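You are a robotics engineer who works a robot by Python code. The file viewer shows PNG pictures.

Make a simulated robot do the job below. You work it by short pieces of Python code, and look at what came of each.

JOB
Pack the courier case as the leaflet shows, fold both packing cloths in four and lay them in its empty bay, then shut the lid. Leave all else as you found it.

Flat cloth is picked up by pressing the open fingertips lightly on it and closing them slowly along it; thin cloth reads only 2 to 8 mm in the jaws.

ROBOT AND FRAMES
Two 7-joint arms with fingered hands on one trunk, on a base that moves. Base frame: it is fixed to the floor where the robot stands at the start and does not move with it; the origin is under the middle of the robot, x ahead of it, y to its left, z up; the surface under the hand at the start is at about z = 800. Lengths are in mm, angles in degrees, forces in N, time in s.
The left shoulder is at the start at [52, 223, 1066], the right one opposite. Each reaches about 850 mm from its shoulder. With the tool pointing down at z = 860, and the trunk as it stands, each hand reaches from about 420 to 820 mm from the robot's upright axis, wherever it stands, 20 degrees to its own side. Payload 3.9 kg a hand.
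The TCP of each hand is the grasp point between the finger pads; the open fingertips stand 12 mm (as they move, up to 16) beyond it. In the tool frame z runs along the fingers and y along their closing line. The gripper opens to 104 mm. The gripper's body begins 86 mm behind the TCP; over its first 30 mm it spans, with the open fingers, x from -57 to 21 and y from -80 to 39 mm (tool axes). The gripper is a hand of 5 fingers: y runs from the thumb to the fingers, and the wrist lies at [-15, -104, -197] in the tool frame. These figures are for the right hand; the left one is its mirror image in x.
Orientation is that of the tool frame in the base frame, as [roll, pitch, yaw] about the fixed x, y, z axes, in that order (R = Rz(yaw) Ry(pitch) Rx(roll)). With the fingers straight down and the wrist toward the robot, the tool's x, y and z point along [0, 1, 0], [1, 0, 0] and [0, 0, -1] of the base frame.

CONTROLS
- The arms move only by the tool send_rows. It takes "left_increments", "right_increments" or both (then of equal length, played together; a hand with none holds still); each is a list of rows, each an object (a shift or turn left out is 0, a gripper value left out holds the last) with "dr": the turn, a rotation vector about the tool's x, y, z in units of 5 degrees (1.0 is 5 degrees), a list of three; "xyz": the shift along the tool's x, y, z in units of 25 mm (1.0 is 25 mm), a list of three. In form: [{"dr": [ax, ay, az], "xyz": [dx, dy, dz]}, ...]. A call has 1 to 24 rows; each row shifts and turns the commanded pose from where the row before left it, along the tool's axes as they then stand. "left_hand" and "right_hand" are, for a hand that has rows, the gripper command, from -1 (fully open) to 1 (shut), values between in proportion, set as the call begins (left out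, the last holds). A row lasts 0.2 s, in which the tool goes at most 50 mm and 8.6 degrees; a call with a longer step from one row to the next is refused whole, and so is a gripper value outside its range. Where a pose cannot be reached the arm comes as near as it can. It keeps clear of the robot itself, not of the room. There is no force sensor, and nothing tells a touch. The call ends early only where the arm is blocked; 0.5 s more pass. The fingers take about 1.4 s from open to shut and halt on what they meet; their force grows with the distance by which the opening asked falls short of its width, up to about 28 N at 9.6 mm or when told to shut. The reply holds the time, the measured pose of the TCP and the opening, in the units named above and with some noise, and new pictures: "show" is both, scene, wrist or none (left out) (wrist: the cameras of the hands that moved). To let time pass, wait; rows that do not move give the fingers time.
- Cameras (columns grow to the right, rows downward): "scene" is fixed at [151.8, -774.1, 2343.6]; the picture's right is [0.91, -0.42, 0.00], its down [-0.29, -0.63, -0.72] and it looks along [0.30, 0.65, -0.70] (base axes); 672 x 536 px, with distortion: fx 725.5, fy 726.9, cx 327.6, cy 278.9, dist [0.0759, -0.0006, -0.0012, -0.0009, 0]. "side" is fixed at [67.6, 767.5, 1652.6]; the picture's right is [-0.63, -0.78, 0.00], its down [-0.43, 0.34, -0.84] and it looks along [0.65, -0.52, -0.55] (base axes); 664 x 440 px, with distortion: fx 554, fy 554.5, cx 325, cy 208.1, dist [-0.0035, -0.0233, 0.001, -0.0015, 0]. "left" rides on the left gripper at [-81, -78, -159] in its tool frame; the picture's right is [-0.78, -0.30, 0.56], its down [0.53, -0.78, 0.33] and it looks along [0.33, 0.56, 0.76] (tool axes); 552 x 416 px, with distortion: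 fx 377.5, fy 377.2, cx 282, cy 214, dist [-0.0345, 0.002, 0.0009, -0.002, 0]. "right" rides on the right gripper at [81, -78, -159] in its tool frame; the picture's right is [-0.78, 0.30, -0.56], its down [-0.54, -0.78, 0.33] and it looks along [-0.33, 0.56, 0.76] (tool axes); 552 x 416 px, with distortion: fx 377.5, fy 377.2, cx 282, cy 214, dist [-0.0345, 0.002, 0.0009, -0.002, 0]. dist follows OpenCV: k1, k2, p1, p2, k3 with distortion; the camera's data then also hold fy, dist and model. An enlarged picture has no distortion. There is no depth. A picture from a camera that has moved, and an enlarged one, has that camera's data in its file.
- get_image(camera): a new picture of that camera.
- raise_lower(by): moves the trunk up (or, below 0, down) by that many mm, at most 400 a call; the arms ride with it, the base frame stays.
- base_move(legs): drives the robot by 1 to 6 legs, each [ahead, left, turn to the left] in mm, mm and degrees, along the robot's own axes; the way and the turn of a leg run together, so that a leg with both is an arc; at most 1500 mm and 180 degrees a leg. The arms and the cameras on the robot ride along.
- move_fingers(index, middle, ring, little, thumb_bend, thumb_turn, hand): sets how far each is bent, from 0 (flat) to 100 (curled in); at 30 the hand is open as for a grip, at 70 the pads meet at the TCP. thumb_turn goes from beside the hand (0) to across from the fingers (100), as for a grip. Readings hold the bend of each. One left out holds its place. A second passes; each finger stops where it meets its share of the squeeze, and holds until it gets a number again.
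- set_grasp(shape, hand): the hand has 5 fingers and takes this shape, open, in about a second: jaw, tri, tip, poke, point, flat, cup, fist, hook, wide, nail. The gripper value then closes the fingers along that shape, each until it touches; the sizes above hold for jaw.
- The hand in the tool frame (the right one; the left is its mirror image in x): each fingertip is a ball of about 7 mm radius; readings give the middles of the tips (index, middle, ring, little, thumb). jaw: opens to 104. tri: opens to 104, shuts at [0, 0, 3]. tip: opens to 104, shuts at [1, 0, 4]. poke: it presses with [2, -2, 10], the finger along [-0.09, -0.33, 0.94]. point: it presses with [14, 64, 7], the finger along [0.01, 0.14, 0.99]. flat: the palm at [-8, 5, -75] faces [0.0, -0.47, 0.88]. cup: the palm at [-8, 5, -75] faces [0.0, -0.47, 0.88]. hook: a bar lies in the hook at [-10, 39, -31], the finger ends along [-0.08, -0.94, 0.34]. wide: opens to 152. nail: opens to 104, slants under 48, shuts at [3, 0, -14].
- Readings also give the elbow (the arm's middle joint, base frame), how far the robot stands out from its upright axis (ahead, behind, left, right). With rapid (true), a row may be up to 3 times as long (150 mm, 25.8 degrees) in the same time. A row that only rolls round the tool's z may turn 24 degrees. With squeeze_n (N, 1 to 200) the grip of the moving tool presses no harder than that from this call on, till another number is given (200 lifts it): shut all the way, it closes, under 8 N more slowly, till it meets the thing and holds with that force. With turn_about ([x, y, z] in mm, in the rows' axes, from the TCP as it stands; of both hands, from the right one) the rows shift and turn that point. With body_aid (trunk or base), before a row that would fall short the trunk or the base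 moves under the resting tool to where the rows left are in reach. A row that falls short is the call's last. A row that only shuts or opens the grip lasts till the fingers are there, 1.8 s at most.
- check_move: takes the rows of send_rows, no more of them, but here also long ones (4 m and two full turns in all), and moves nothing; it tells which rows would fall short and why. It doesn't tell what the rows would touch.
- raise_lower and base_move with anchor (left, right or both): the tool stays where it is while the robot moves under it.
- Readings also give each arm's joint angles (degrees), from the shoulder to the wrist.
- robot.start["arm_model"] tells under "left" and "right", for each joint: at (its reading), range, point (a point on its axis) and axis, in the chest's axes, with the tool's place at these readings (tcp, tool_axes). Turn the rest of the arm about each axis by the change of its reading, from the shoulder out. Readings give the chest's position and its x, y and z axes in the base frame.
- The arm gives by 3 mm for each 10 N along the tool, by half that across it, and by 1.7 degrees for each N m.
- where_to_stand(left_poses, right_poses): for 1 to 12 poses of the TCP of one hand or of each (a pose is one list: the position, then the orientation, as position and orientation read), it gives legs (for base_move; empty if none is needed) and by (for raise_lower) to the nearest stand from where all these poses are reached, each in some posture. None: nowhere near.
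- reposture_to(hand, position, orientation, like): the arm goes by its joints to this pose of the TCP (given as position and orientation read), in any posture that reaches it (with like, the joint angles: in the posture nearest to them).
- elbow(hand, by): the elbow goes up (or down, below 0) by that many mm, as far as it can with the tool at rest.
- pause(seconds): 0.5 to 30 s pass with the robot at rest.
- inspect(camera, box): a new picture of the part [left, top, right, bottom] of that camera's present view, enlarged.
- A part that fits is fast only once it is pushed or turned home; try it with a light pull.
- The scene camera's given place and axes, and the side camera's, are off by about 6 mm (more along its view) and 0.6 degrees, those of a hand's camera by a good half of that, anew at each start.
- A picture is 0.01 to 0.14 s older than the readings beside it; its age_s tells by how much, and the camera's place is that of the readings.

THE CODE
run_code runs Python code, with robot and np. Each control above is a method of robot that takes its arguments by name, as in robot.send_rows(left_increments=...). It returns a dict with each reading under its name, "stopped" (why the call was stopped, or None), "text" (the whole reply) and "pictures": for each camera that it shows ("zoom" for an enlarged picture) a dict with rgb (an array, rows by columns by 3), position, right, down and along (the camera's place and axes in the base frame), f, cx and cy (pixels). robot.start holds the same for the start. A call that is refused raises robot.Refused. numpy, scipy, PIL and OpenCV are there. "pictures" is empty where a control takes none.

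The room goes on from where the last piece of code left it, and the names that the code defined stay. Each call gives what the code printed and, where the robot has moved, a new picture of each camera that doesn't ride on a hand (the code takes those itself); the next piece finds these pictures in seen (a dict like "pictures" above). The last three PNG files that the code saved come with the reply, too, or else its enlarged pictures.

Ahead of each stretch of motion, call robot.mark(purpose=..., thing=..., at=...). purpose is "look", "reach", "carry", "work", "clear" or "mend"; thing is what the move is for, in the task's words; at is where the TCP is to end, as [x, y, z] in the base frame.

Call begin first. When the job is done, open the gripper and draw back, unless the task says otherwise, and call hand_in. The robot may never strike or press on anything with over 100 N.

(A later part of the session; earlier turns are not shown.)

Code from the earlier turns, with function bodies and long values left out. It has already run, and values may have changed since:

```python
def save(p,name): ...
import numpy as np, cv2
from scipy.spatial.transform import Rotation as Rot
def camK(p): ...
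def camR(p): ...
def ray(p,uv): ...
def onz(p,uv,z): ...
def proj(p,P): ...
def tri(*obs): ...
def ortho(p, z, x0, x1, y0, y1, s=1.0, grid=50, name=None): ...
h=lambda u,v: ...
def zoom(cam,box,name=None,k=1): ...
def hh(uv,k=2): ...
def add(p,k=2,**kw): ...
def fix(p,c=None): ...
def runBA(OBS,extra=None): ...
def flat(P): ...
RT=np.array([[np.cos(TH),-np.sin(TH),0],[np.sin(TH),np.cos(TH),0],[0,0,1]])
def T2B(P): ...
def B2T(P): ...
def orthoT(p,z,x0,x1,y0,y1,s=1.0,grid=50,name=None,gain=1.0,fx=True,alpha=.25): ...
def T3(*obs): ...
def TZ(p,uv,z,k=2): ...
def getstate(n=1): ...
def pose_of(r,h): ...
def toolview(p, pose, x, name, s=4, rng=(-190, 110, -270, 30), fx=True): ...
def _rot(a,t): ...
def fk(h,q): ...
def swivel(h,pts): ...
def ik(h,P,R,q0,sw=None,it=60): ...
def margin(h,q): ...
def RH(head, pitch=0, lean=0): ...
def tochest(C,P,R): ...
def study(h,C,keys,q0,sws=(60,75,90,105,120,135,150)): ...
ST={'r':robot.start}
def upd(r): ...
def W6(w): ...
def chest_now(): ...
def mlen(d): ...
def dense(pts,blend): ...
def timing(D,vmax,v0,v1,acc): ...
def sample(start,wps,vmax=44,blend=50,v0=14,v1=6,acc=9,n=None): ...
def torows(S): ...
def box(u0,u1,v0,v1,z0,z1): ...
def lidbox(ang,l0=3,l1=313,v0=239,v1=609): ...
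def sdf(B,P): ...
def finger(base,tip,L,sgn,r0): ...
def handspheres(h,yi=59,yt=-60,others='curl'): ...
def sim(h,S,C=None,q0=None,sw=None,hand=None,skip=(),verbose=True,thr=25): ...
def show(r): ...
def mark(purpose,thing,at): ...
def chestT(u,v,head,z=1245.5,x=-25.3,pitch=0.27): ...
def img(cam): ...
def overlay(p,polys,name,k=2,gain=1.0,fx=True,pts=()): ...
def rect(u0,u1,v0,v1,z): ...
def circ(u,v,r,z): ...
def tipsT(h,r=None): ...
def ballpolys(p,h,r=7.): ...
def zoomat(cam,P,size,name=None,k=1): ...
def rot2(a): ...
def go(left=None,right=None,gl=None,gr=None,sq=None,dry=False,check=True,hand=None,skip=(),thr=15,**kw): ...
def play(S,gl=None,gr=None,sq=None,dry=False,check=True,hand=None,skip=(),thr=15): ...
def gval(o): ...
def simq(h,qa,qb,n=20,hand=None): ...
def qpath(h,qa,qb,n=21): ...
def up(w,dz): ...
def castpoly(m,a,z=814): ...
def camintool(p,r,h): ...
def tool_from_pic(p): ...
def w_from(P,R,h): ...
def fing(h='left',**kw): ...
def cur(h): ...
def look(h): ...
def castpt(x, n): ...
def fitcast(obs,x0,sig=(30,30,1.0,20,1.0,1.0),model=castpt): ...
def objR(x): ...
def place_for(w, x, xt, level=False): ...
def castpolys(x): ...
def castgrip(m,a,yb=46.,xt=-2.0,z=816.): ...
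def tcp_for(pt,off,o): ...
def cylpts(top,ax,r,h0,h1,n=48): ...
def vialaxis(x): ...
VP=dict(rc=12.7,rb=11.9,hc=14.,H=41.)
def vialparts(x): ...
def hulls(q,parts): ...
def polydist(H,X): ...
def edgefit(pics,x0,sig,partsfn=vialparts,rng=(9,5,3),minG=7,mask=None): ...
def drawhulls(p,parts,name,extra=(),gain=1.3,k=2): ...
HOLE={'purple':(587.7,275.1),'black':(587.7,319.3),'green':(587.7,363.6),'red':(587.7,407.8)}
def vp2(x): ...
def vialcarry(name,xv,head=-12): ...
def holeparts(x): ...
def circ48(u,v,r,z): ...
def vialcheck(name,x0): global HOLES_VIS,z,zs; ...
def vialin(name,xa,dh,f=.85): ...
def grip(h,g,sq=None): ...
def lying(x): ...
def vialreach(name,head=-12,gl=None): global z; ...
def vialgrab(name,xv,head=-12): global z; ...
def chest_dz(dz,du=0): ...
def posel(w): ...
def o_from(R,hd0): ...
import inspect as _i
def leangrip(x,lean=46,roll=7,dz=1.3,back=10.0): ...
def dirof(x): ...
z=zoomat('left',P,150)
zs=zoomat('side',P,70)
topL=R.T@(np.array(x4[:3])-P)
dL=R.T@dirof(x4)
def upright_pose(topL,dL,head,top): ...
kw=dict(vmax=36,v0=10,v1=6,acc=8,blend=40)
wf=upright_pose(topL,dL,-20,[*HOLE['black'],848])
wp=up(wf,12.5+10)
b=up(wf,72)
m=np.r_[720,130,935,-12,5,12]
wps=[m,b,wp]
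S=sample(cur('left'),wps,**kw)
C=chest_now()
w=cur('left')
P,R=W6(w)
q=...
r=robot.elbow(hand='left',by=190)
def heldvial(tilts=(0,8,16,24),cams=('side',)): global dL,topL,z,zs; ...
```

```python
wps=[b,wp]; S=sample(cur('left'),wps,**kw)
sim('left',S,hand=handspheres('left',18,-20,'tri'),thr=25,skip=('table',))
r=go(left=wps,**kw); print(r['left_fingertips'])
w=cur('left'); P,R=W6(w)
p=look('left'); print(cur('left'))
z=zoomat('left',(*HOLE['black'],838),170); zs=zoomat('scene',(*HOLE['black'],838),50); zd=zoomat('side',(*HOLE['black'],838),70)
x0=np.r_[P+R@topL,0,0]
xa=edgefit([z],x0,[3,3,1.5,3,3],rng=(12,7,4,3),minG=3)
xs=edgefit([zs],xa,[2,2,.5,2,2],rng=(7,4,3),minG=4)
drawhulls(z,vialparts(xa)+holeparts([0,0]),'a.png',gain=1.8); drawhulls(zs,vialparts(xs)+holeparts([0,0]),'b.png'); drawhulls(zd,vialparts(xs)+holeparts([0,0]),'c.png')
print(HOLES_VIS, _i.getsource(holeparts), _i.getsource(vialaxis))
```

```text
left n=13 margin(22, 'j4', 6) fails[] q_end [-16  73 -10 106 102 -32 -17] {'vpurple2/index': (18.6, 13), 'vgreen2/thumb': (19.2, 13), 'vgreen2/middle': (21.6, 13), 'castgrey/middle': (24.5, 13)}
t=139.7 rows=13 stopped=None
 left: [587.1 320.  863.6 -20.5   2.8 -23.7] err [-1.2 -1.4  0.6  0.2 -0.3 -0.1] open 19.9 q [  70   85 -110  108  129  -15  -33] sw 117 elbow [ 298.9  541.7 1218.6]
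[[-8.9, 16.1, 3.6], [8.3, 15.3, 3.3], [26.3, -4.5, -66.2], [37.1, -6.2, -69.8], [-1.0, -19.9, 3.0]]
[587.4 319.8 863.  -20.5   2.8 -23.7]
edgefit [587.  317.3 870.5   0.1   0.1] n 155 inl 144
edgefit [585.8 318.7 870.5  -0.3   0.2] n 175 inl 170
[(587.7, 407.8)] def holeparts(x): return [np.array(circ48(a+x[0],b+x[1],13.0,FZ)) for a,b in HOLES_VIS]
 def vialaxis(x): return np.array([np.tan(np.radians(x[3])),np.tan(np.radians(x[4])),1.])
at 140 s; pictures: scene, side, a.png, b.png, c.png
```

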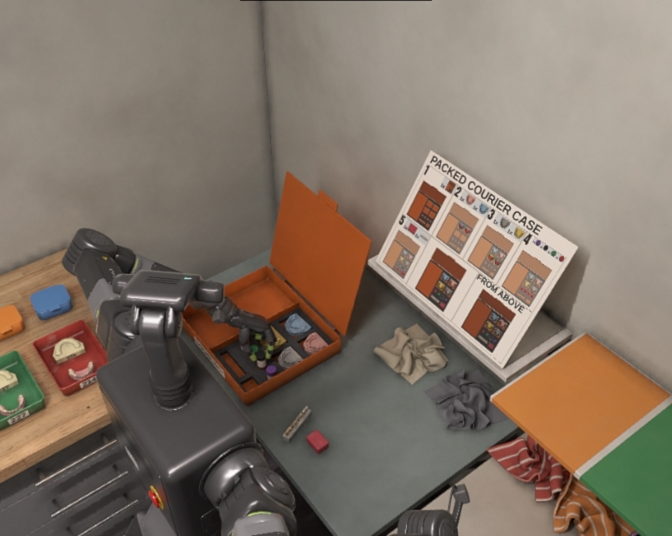

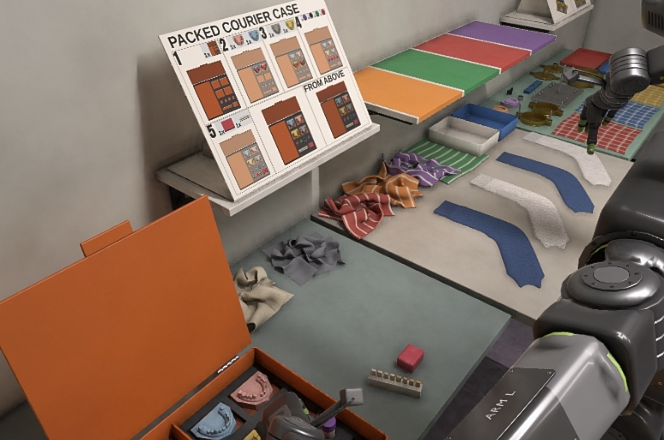

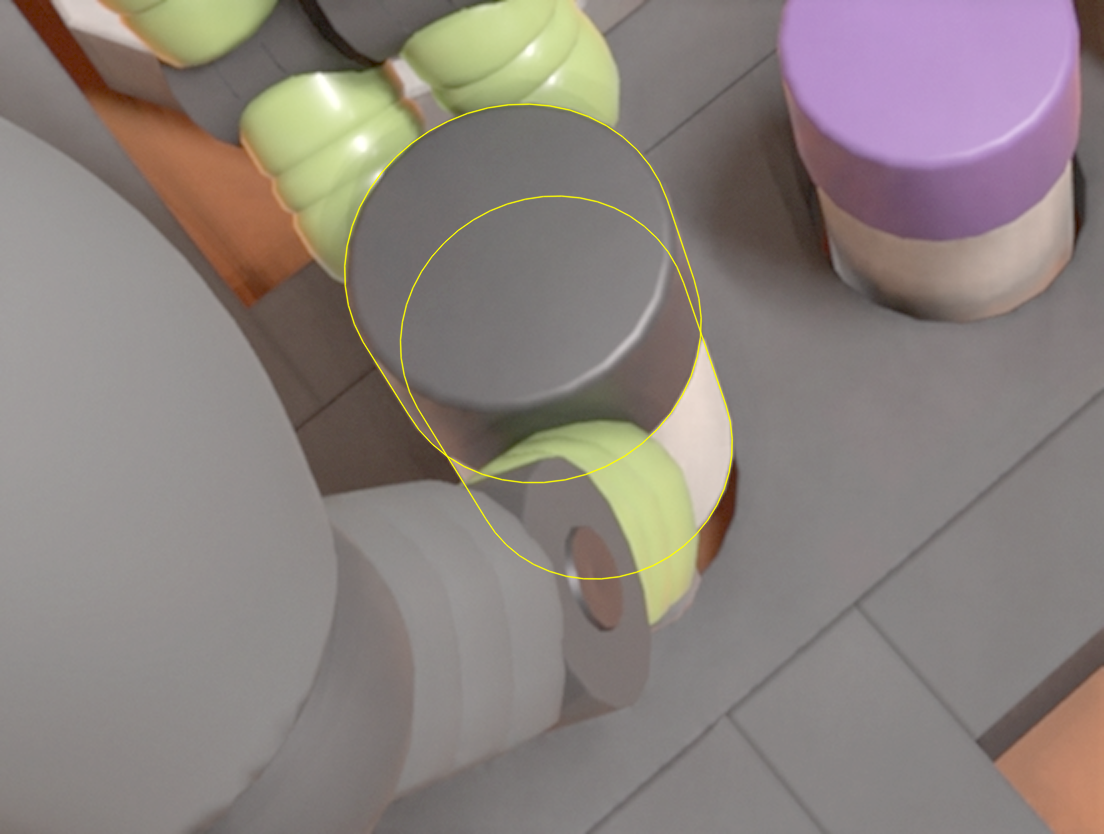

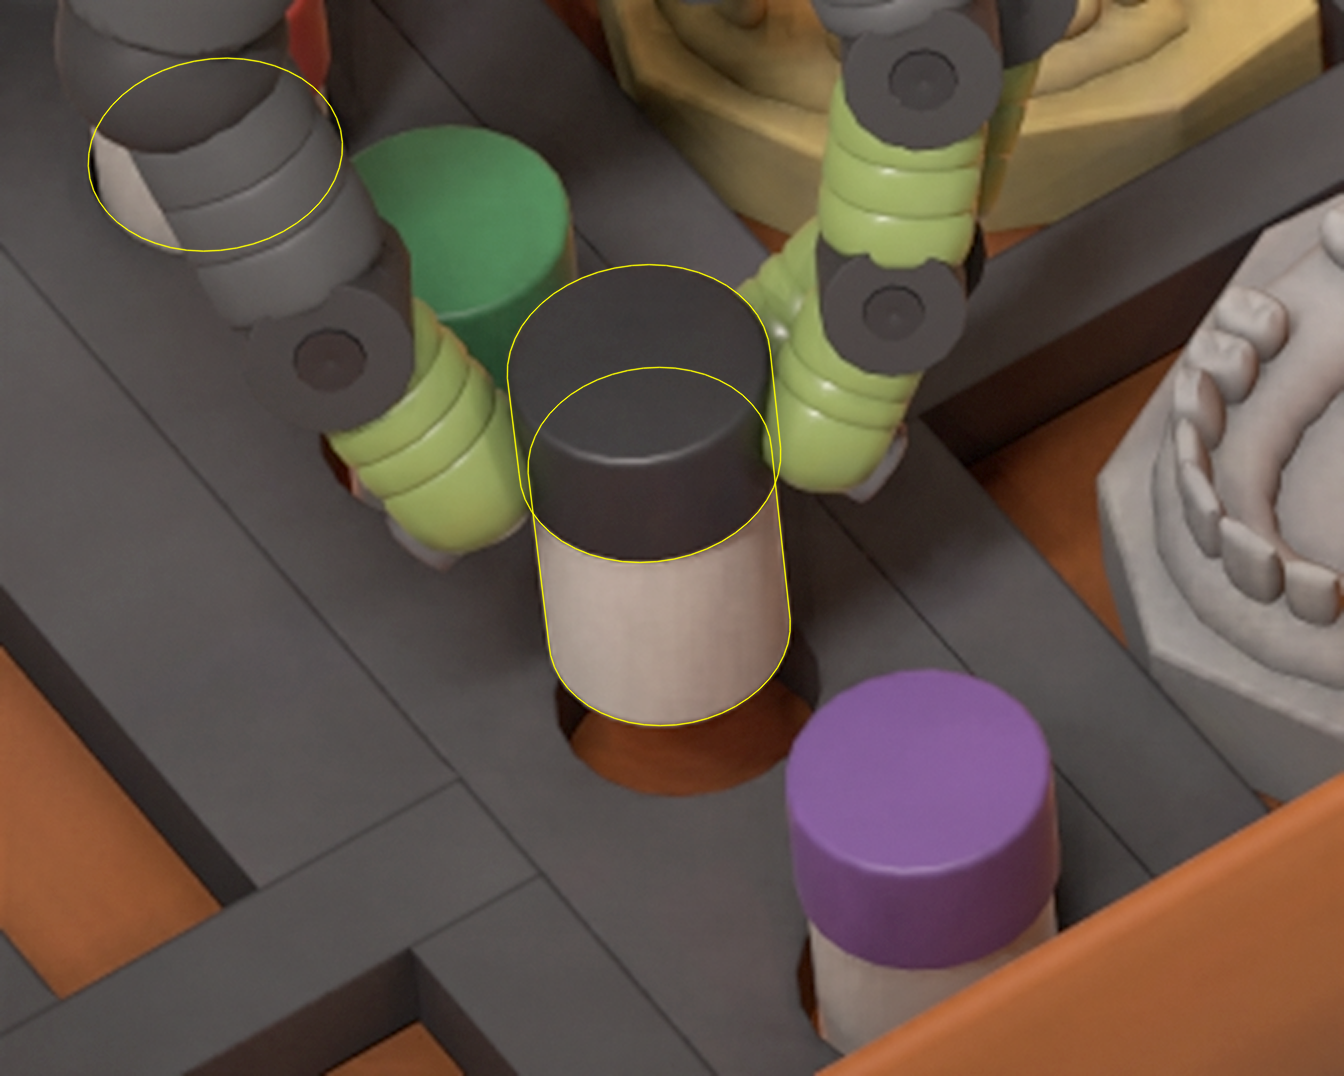

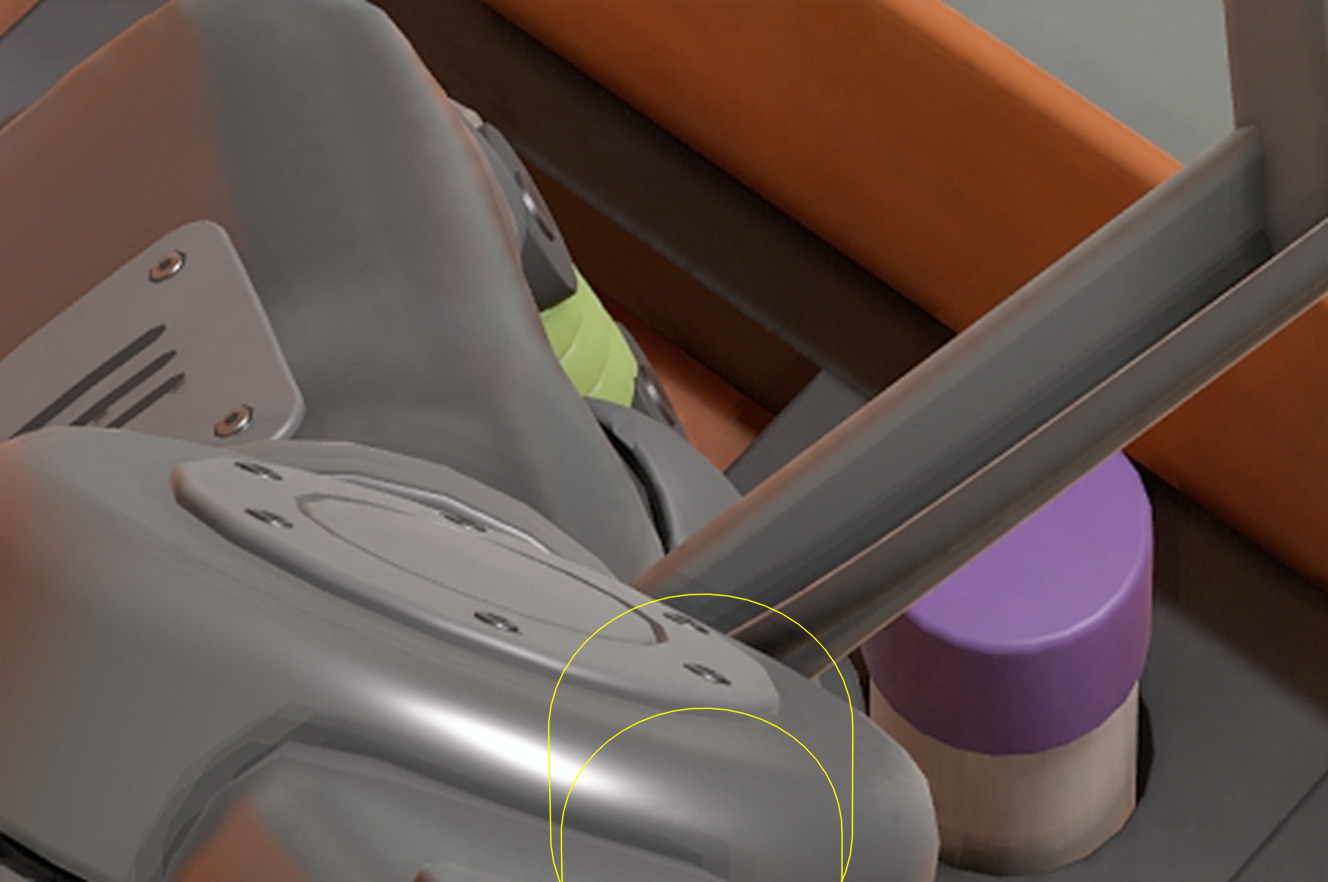

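```python
HOLES_VIS=[HOLE['black'],HOLE['purple']]
def holefit(zz,xv):
    Hs=hulls(fix(zz),vialparts(xv)); Hp=hulls(fix(zz),vialparts([*HOLE['purple'],848,0,0]))
    tp=proj(fix(zz),T2B(tipsT('left')[4]))
    def msk(p_,Y):
        if not len(Y): return np.zeros(0,bool)
        return (polydist(Hs[0],Y)>4)&(polydist(Hs[1],Y)>4)&(polydist(Hp[0],Y)>4)&(polydist(Hp[1],Y)>-6)
    return edgefit([zz],[0,0],[2,2],partsfn=holeparts,rng=(8,5,3),minG=3,mask=msk)
dh=holefit(z,xa); ds=holefit(zs,xs)
drawhulls(z,vialparts(xa)+holeparts(dh),'a.png',gain=1.8); drawhulls(zs,vialparts(xs)+holeparts(ds),'b.png')
for x_,d_ in ((xa,dh),(xs,ds)):
    bot=np.array(x_[:3])-vialaxis(x_)*VP['H']; print(bot,'need',np.array(HOLE['black'])+d_-bot[:2])
```

```text
edgefit [ 0.8 -0.8] n 46 inl 37
edgefit [-0.1 -0.3] n 60 inl 45
[586.9 317.2 827.4] need [1.6 1.3]
[586.  318.6 827.4] need [1.6 0.4]
at 140 s; pictures: a.png, b.png
```

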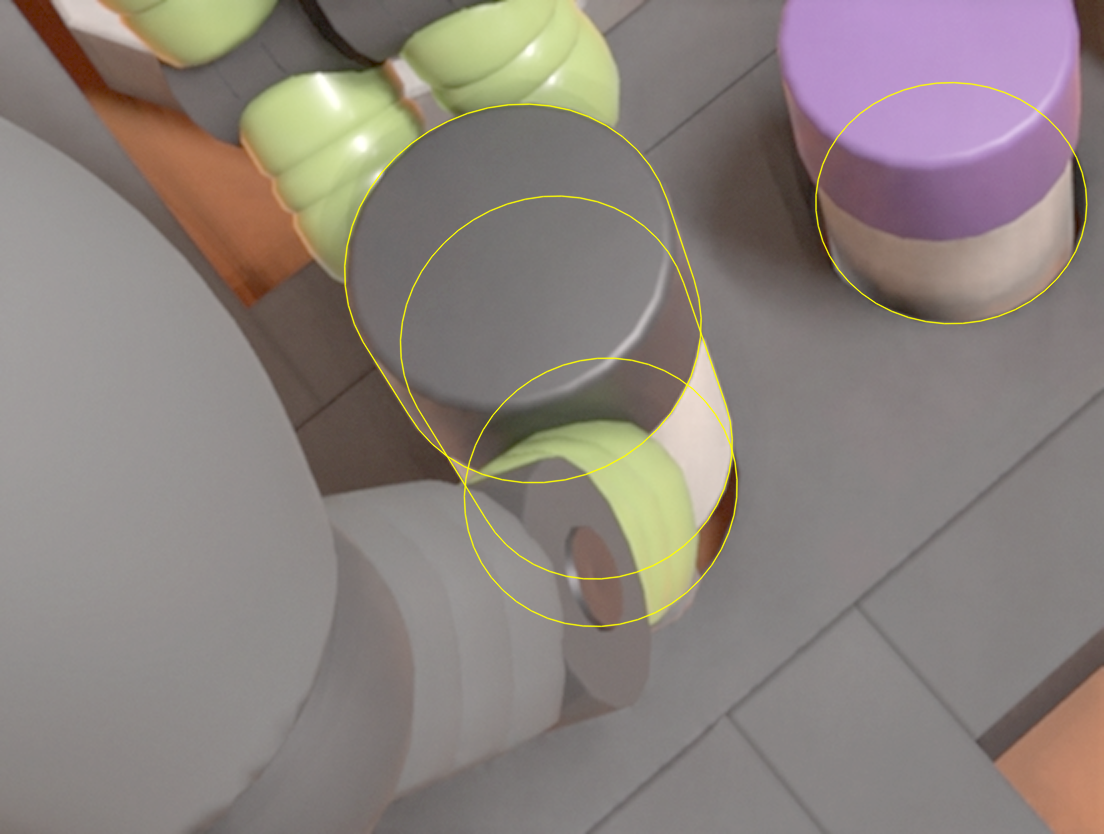

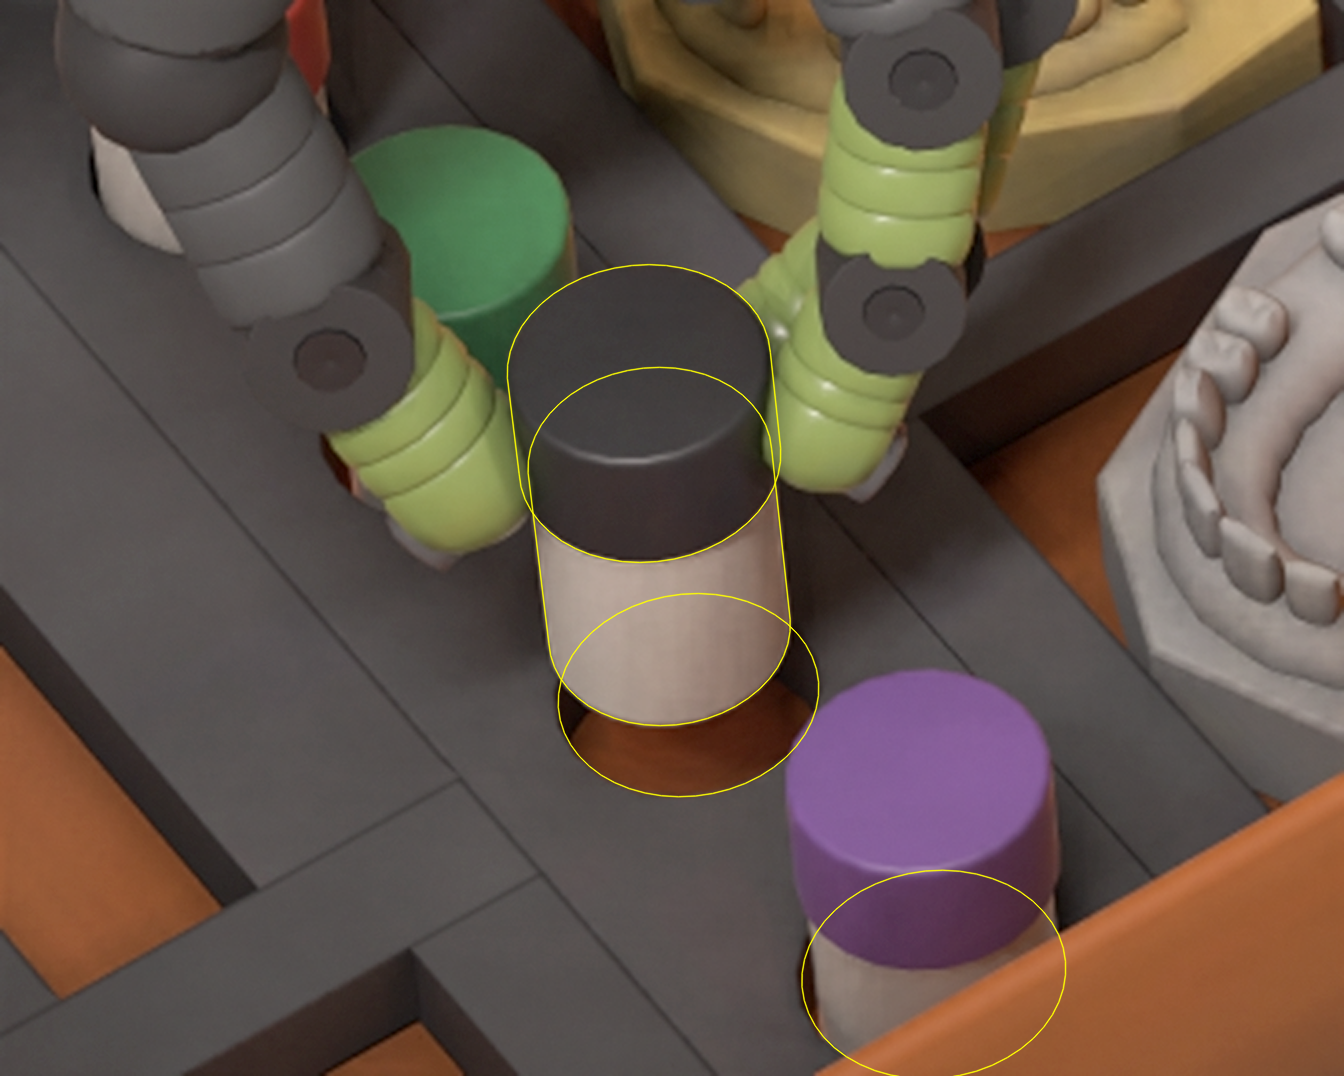

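```python
w=cur('left'); a_=w+[0.9,0.9,-5,0,0,0]; b_=w+[0.9,0.9,-22.2,0,0,0]
r=go(left=[a_,b_],vmax=6,v0=6,v1=4,blend=2); print(r['left_fingertips'])
zs=zoomat('scene',(*HOLE['black'],832),50)
xs=edgefit([zs],[*HOLE['black'],848,0,0],[1,1,2,2,2],rng=(9,7,4,3),minG=4); drawhulls(zs,vialparts(xs)+holeparts(ds),'b.png')
```

```text
t=140.9 rows=4 stopped=None
 left: [588.4 321.2 841.5 -20.5   2.8 -23.7] err [ 0.2  0.5  0.7 -0.  -0.   0. ] open 19.9 q [  64   82 -108  104  138  -14  -43] sw 119 elbow [ 308.6  537.6 1212.5]
[[-8.9, 16.1, 3.6], [8.3, 15.3, 3.3], [26.3, -4.5, -66.2], [37.1, -6.2, -69.8], [-1.0, -19.9, 3.0]]
edgefit [587.6 319.5 848.3  -0.    0.4] n 123 inl 116
at 141 s; pictures: scene, side, b.png
```

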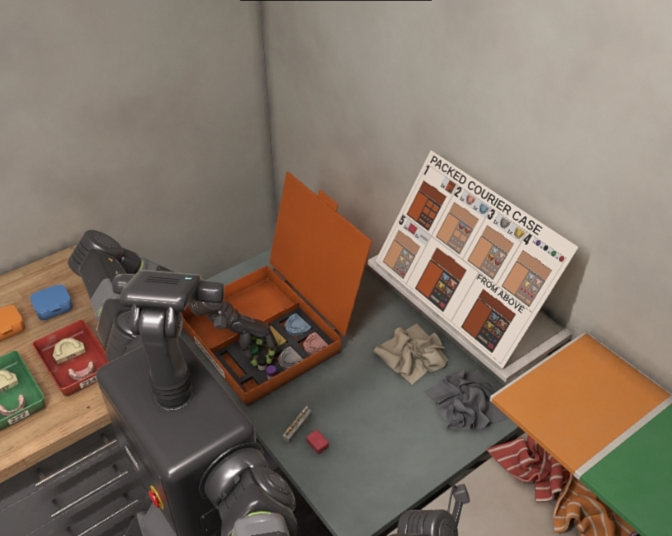

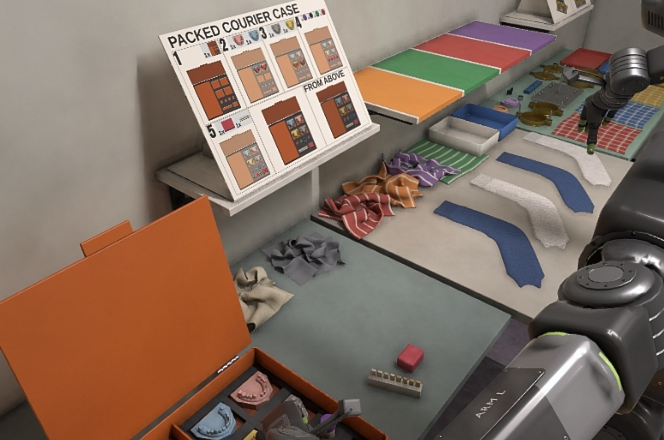

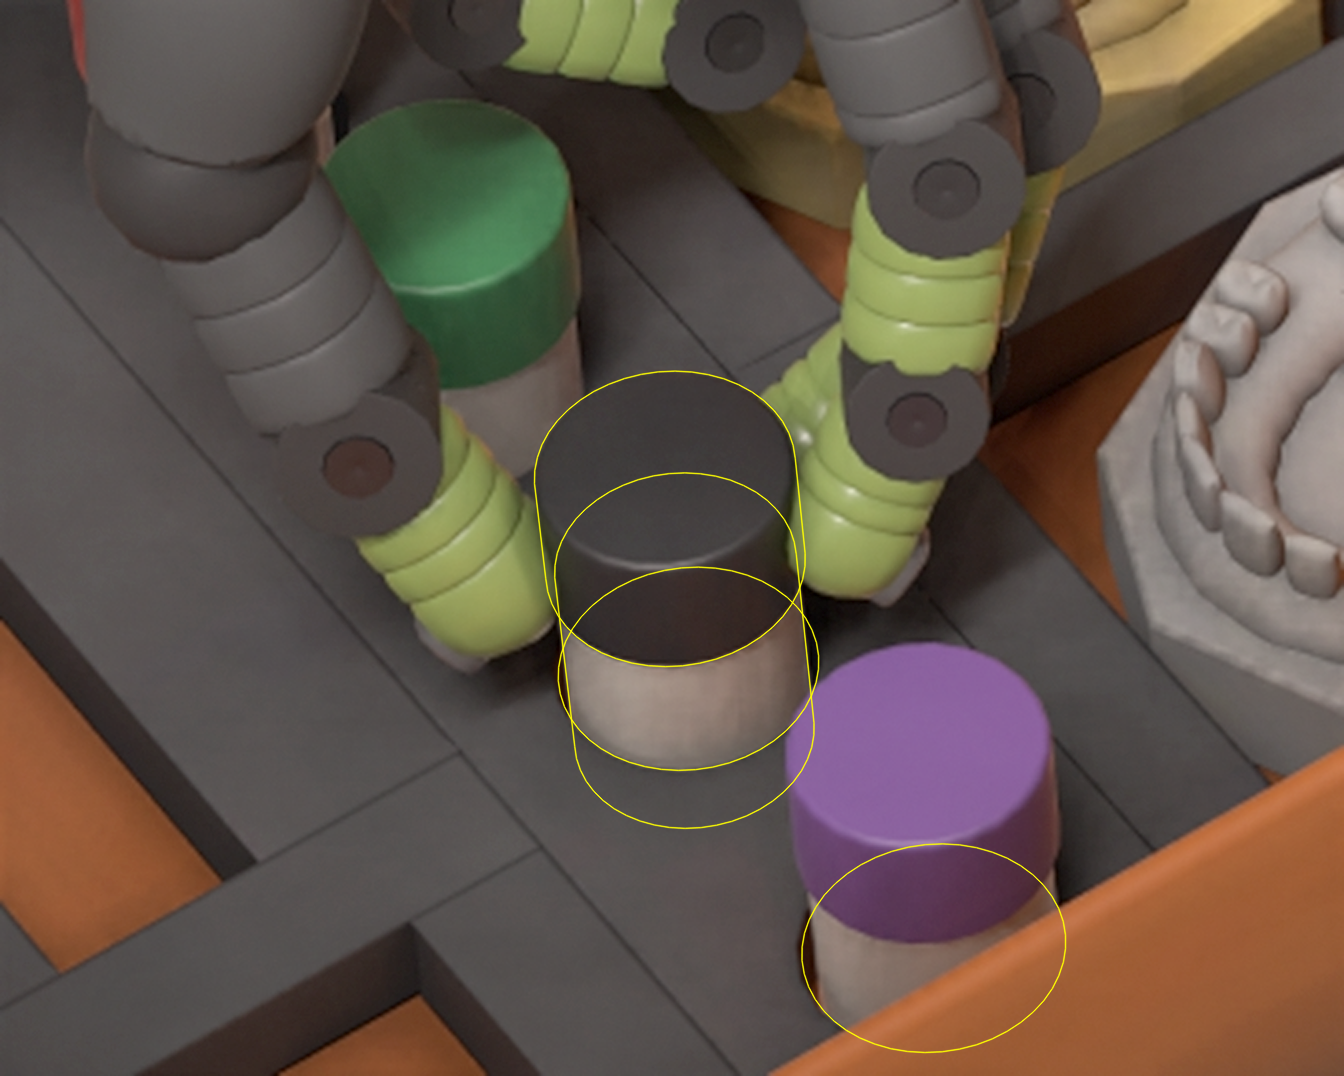

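```python
zb1=zoomat('scene',(567,42,812),45); zb2=zoomat('side',(567,42,812),60)
def boxparts(x):
    # u,v,heading,Lu,Lv,H
    c,s=np.cos(np.radians(x[2])),np.sin(np.radians(x[2])); P=[]; r=2.0
    for zz,ins in ((800.8,r*.6),(800.8+r,0),(800.8+x[5]-r,0),(800.8+x[5],r*.7)):
        for su,sv in ((1,1),(1,-1),(-1,-1),(-1,1)):
            for a_,b_ in ((r,0),(0,r),(r*.3,r*.3)):
                du=su*(x[3]/2-ins-a_); dv_=sv*(x[4]/2-ins-b_); P.append([x[0]+c*du-s*dv_,x[1]+s*du+c*dv_,zz])
    return [np.array(P)]
xbx=edgefit([zb1,zb2],[567,42,1.5,35,50,22],[4,4,5,3,3,3],partsfn=boxparts,rng=(40,20,10,5,3),minG=4)
drawhulls(zb1,boxparts(xbx),'a.png'); drawhulls(zb2,boxparts(xbx),'b.png')
```

```text
edgefit [567.5  41.3   1.7  34.5  48.4  24.8] n 488 inl 445
at 141 s; pictures: a.png, b.png
```

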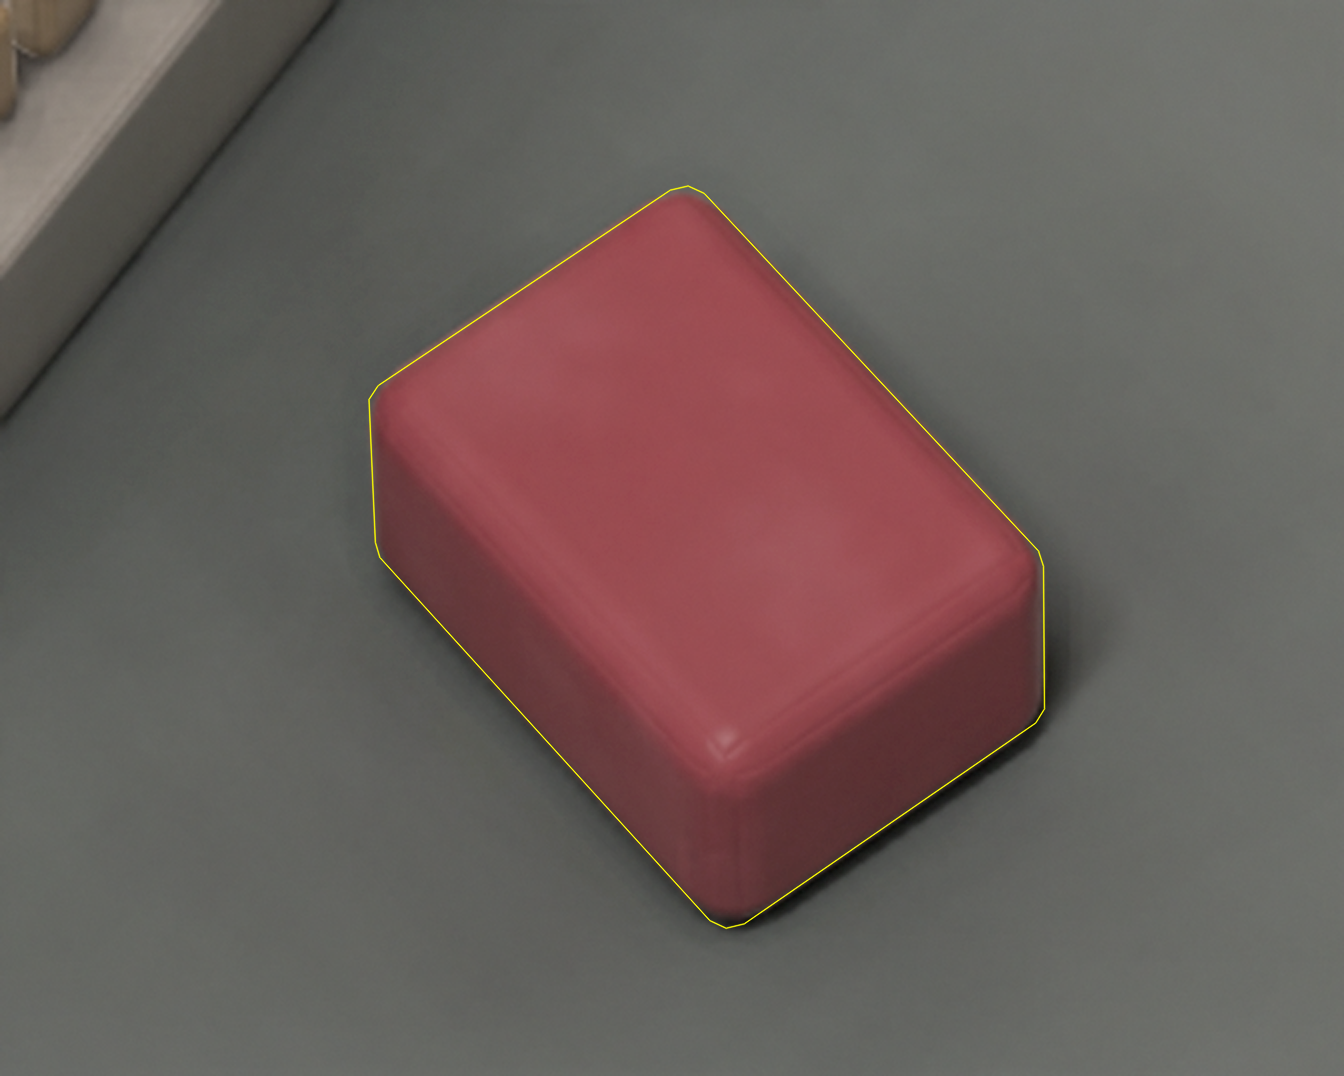

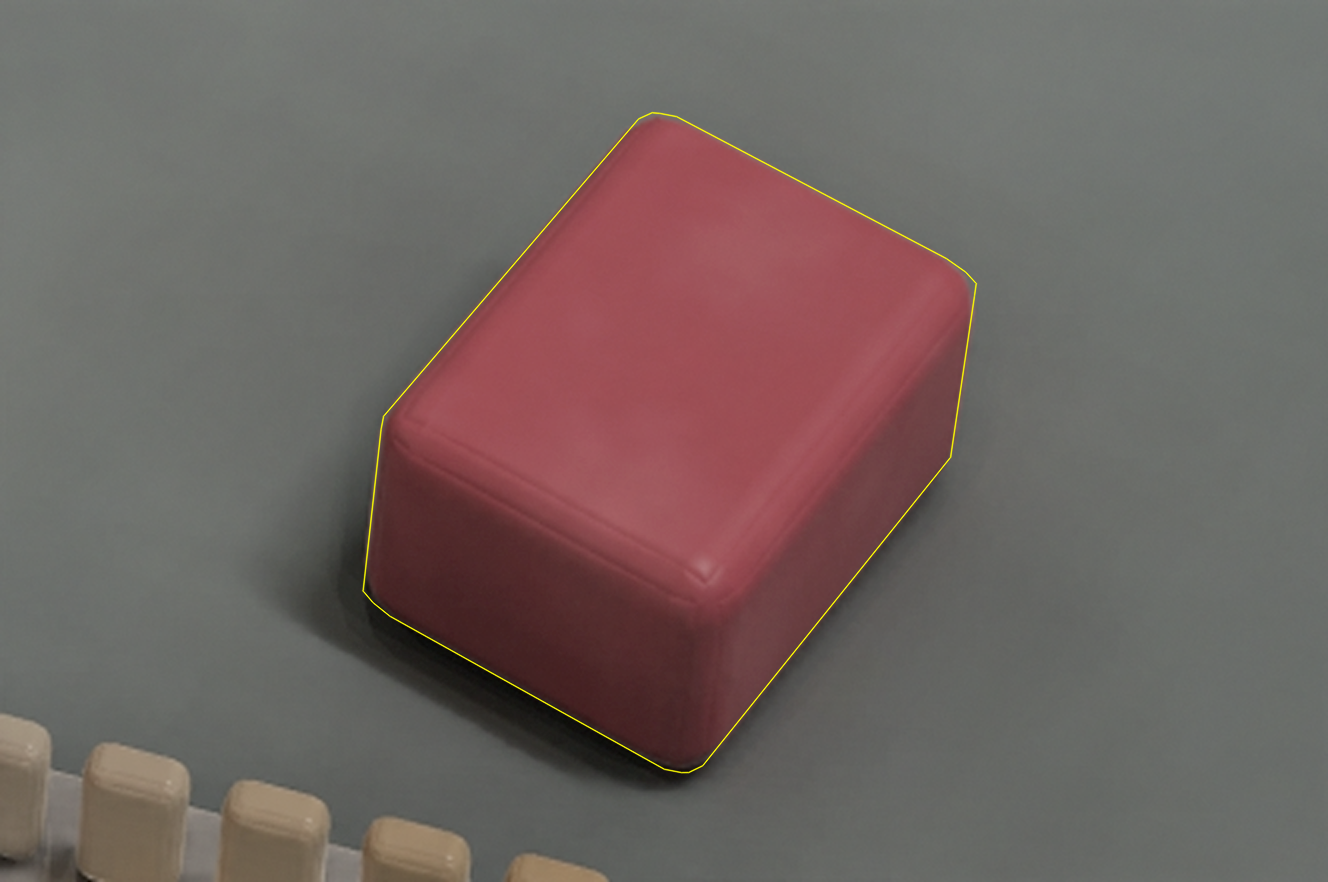

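```python
p=look('left'); P,R=W6(cur('left'))
zz=zoom('left',[60,40,440,330])
def handpolys(zz,h,HS):
    P,R=W6(cur(h)); pf=fix(zz); out=[]
    for s in HS:
        c=P+R@s[:3]; d=T2B(c)-np.array(pf['position']); d/=np.linalg.norm(d); d=RT.T@d
        a=np.cross(d,[0,0,1]); a/=np.linalg.norm(a); b=np.cross(d,a); t=np.linspace(0,2*np.pi,20)
        out.append([c+s[3]*(np.cos(x)*a+np.sin(x)*b) for x in t])
    return out
HS,N=handspheres('left',16,-20,'tri'); sel=[i for i,n in enumerate(N) if n in('thumb','index')]
print(np.round(HS[sel],1))
drawhulls(zz,[],'a.png',handpolys(zz,'left',HS[sel]),gain=1.6)
zs=zoomat('scene',(*HOLE['black'],870),70); drawhulls(zs,[],'b.png',handpolys(zs,'left',HS[sel]))
zr=zoomat('side',cur('right')[:3]+[0,0,40],90); HS2,N2=handspheres('right',59,-58,'jaw'); drawhulls(zr,[],'c.png',handpolys(zr,'right',HS2[[i for i,n in enumerate(N2) if n in('thumb','index')]]))
```

```text
[[ -8.   30.  -70.    9. ]
 [ -7.5  32.  -50.6   9. ]
 [ -7.   33.9 -31.2   8.5]
 [ -6.7  30.7 -20.4   8. ]
 [ -6.4  25.3  -8.4   8. ]
 [ -6.   16.    3.5   7.2]
 [ -0.  -27.  -88.   14. ]
 [ -0.  -32.7 -64.9  14. ]
 [ -0.  -38.5 -41.8   8.5]
 [ -0.  -35.9 -28.5   8. ]
 [ -0.  -30.5 -13.5   8. ]
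 [ -0.  -20.    2.    7.2]]
at 141 s; pictures: a.png, b.png, c.png
```

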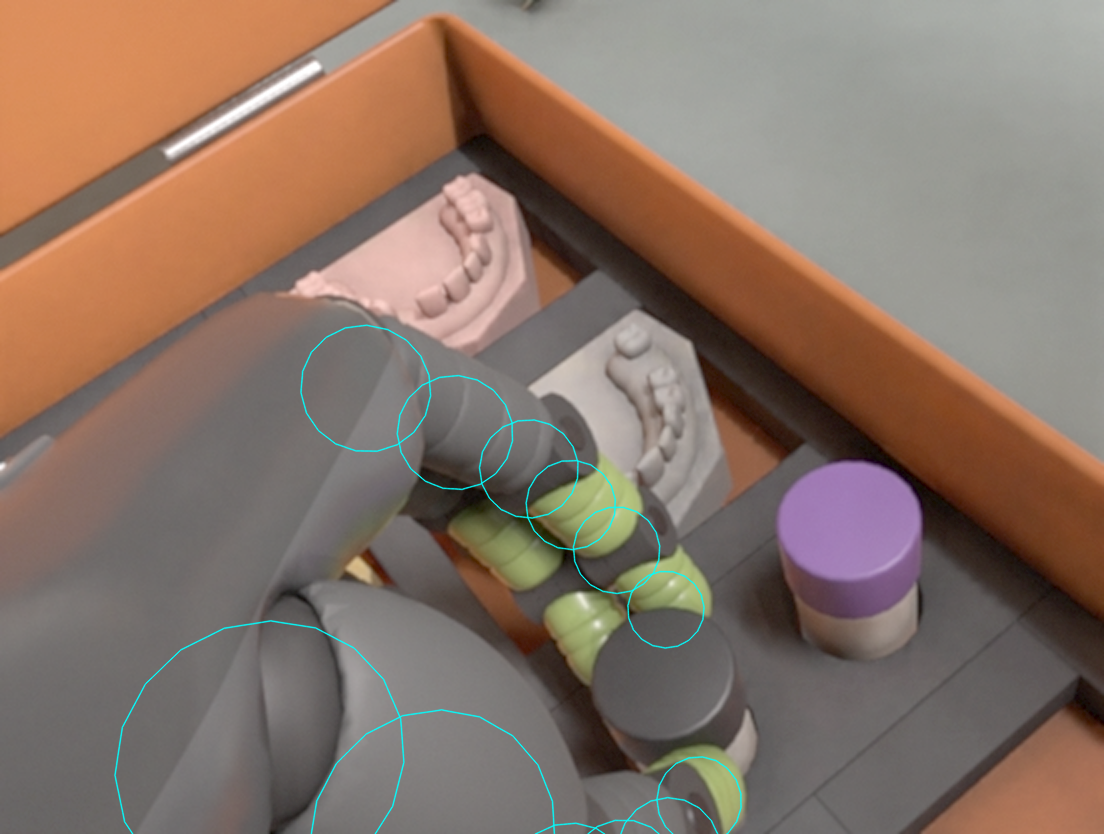

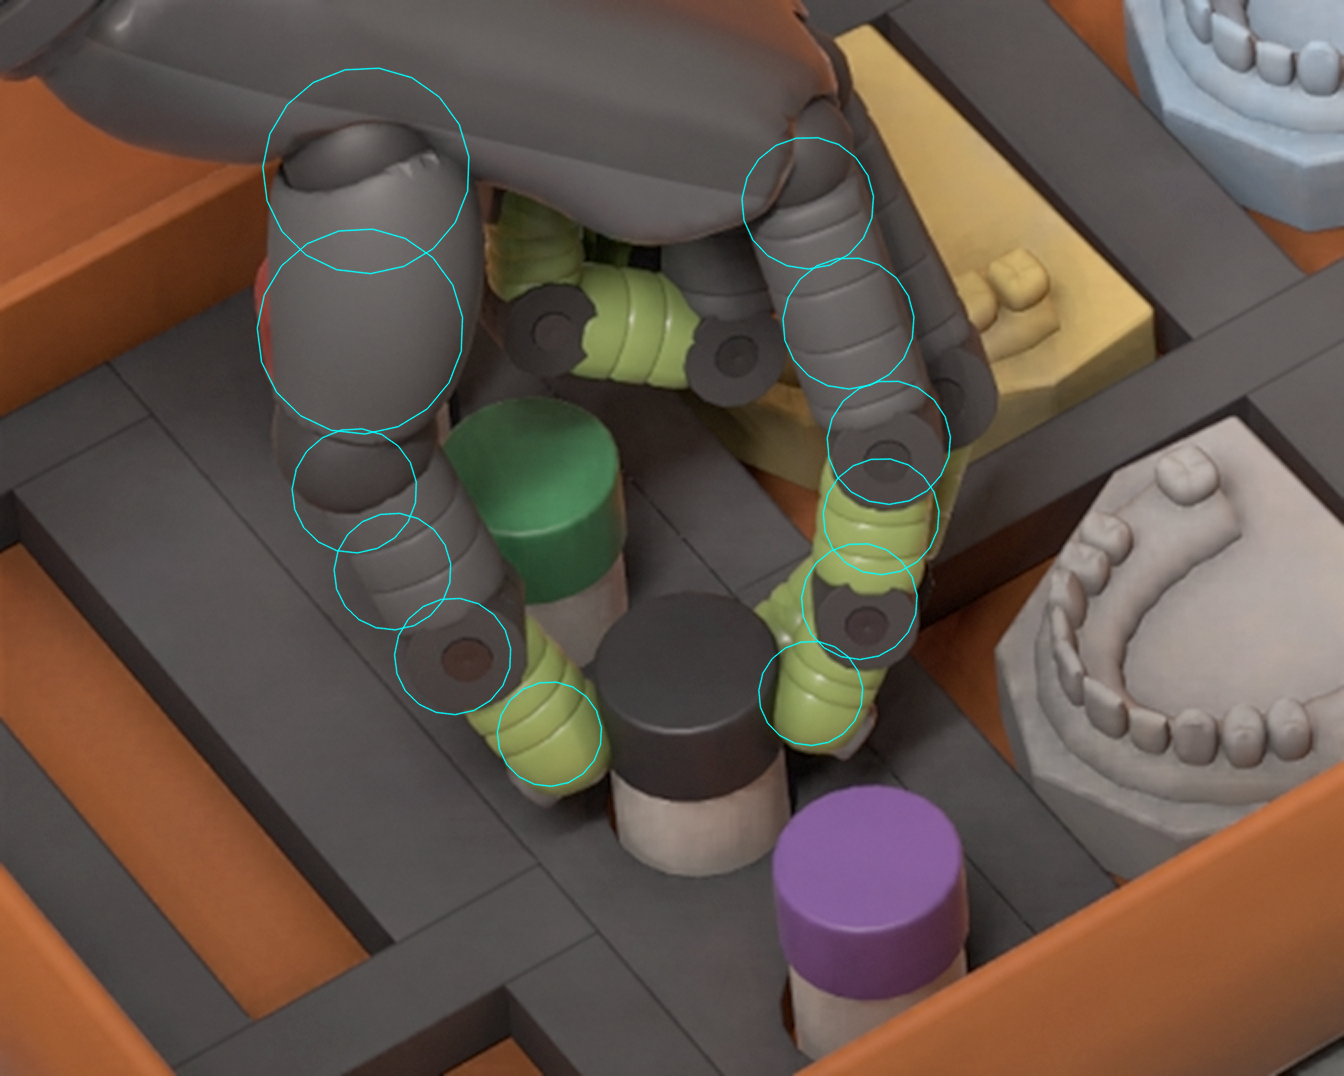

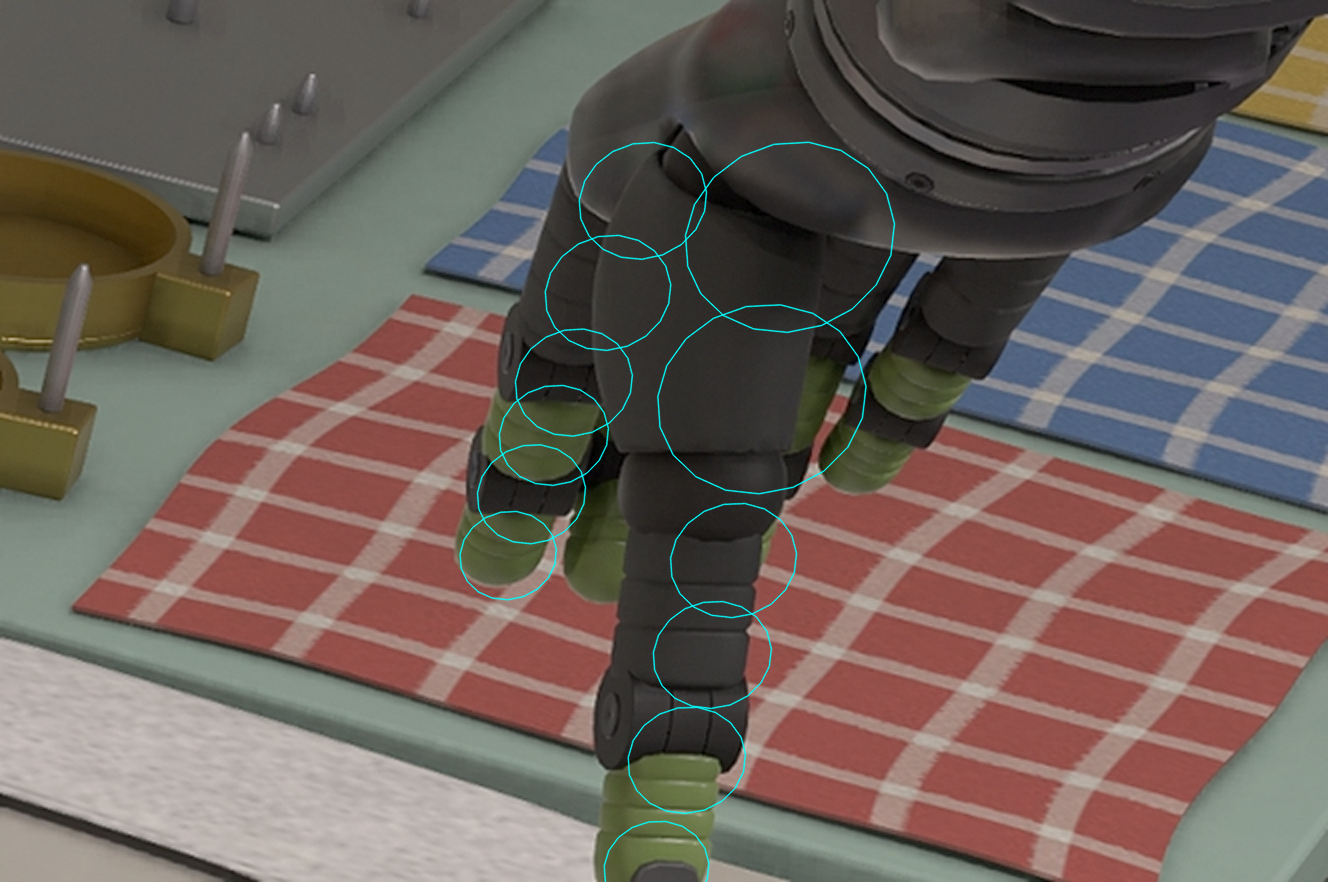

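```python
zs1=zoomat('scene',(557,113,815),62); zs2=zoomat('side',(557,113,815),75)
def rbox(c,hd,Lu,Lv,z0,z1,r=1.0,R=None):
    P=[]
    for zz,ins in ((z0,r*.6),(z0+r,0),(z1-r,0),(z1,r*.7)):
        for su,sv in ((1,1),(1,-1),(-1,-1),(-1,1)):
            for a_,b_ in ((r,0),(0,r)):
                P.append([su*(Lu/2-ins-a_),sv*(Lv/2-ins-b_),zz])
    return np.array(P)@Rot.from_euler('z',hd,degrees=True).as_matrix().T+[c[0],c[1],0]
def stripbase(x): return [rbox(x[:2],x[2],x[3],x[4],800.8,800.8+x[5],1.0)]
xst=edgefit([zs1,zs2],[557,113,20.5,98,19.5,19],[2,2,2,2,2,3],partsfn=stripbase,rng=(20,10,5,3),minG=4)
def tabs(t):
    d=np.array([np.cos(np.radians(xst[2])),np.sin(np.radians(xst[2]))])
    return [rbox(np.array(xst[:2])+d*((i-3.5)*t[0]+t[4])+np.array([-d[1],d[0]])*t[5],xst[2],t[1],t[2],800.8+xst[5],800.8+xst[5]+t[3],1.0) for i in range(8)]
xt=[11.6,8.5,5,11,0,0]
drawhulls(zs1,stripbase(xst)+tabs(xt),'a.png'); drawhulls(zs2,stripbase(xst)+tabs(xt),'b.png')
```

```text
edgefit [557.1 112.8  20.5  99.9  20.7  20.6] n 512 inl 463
at 141 s; pictures: a.png, b.png
```

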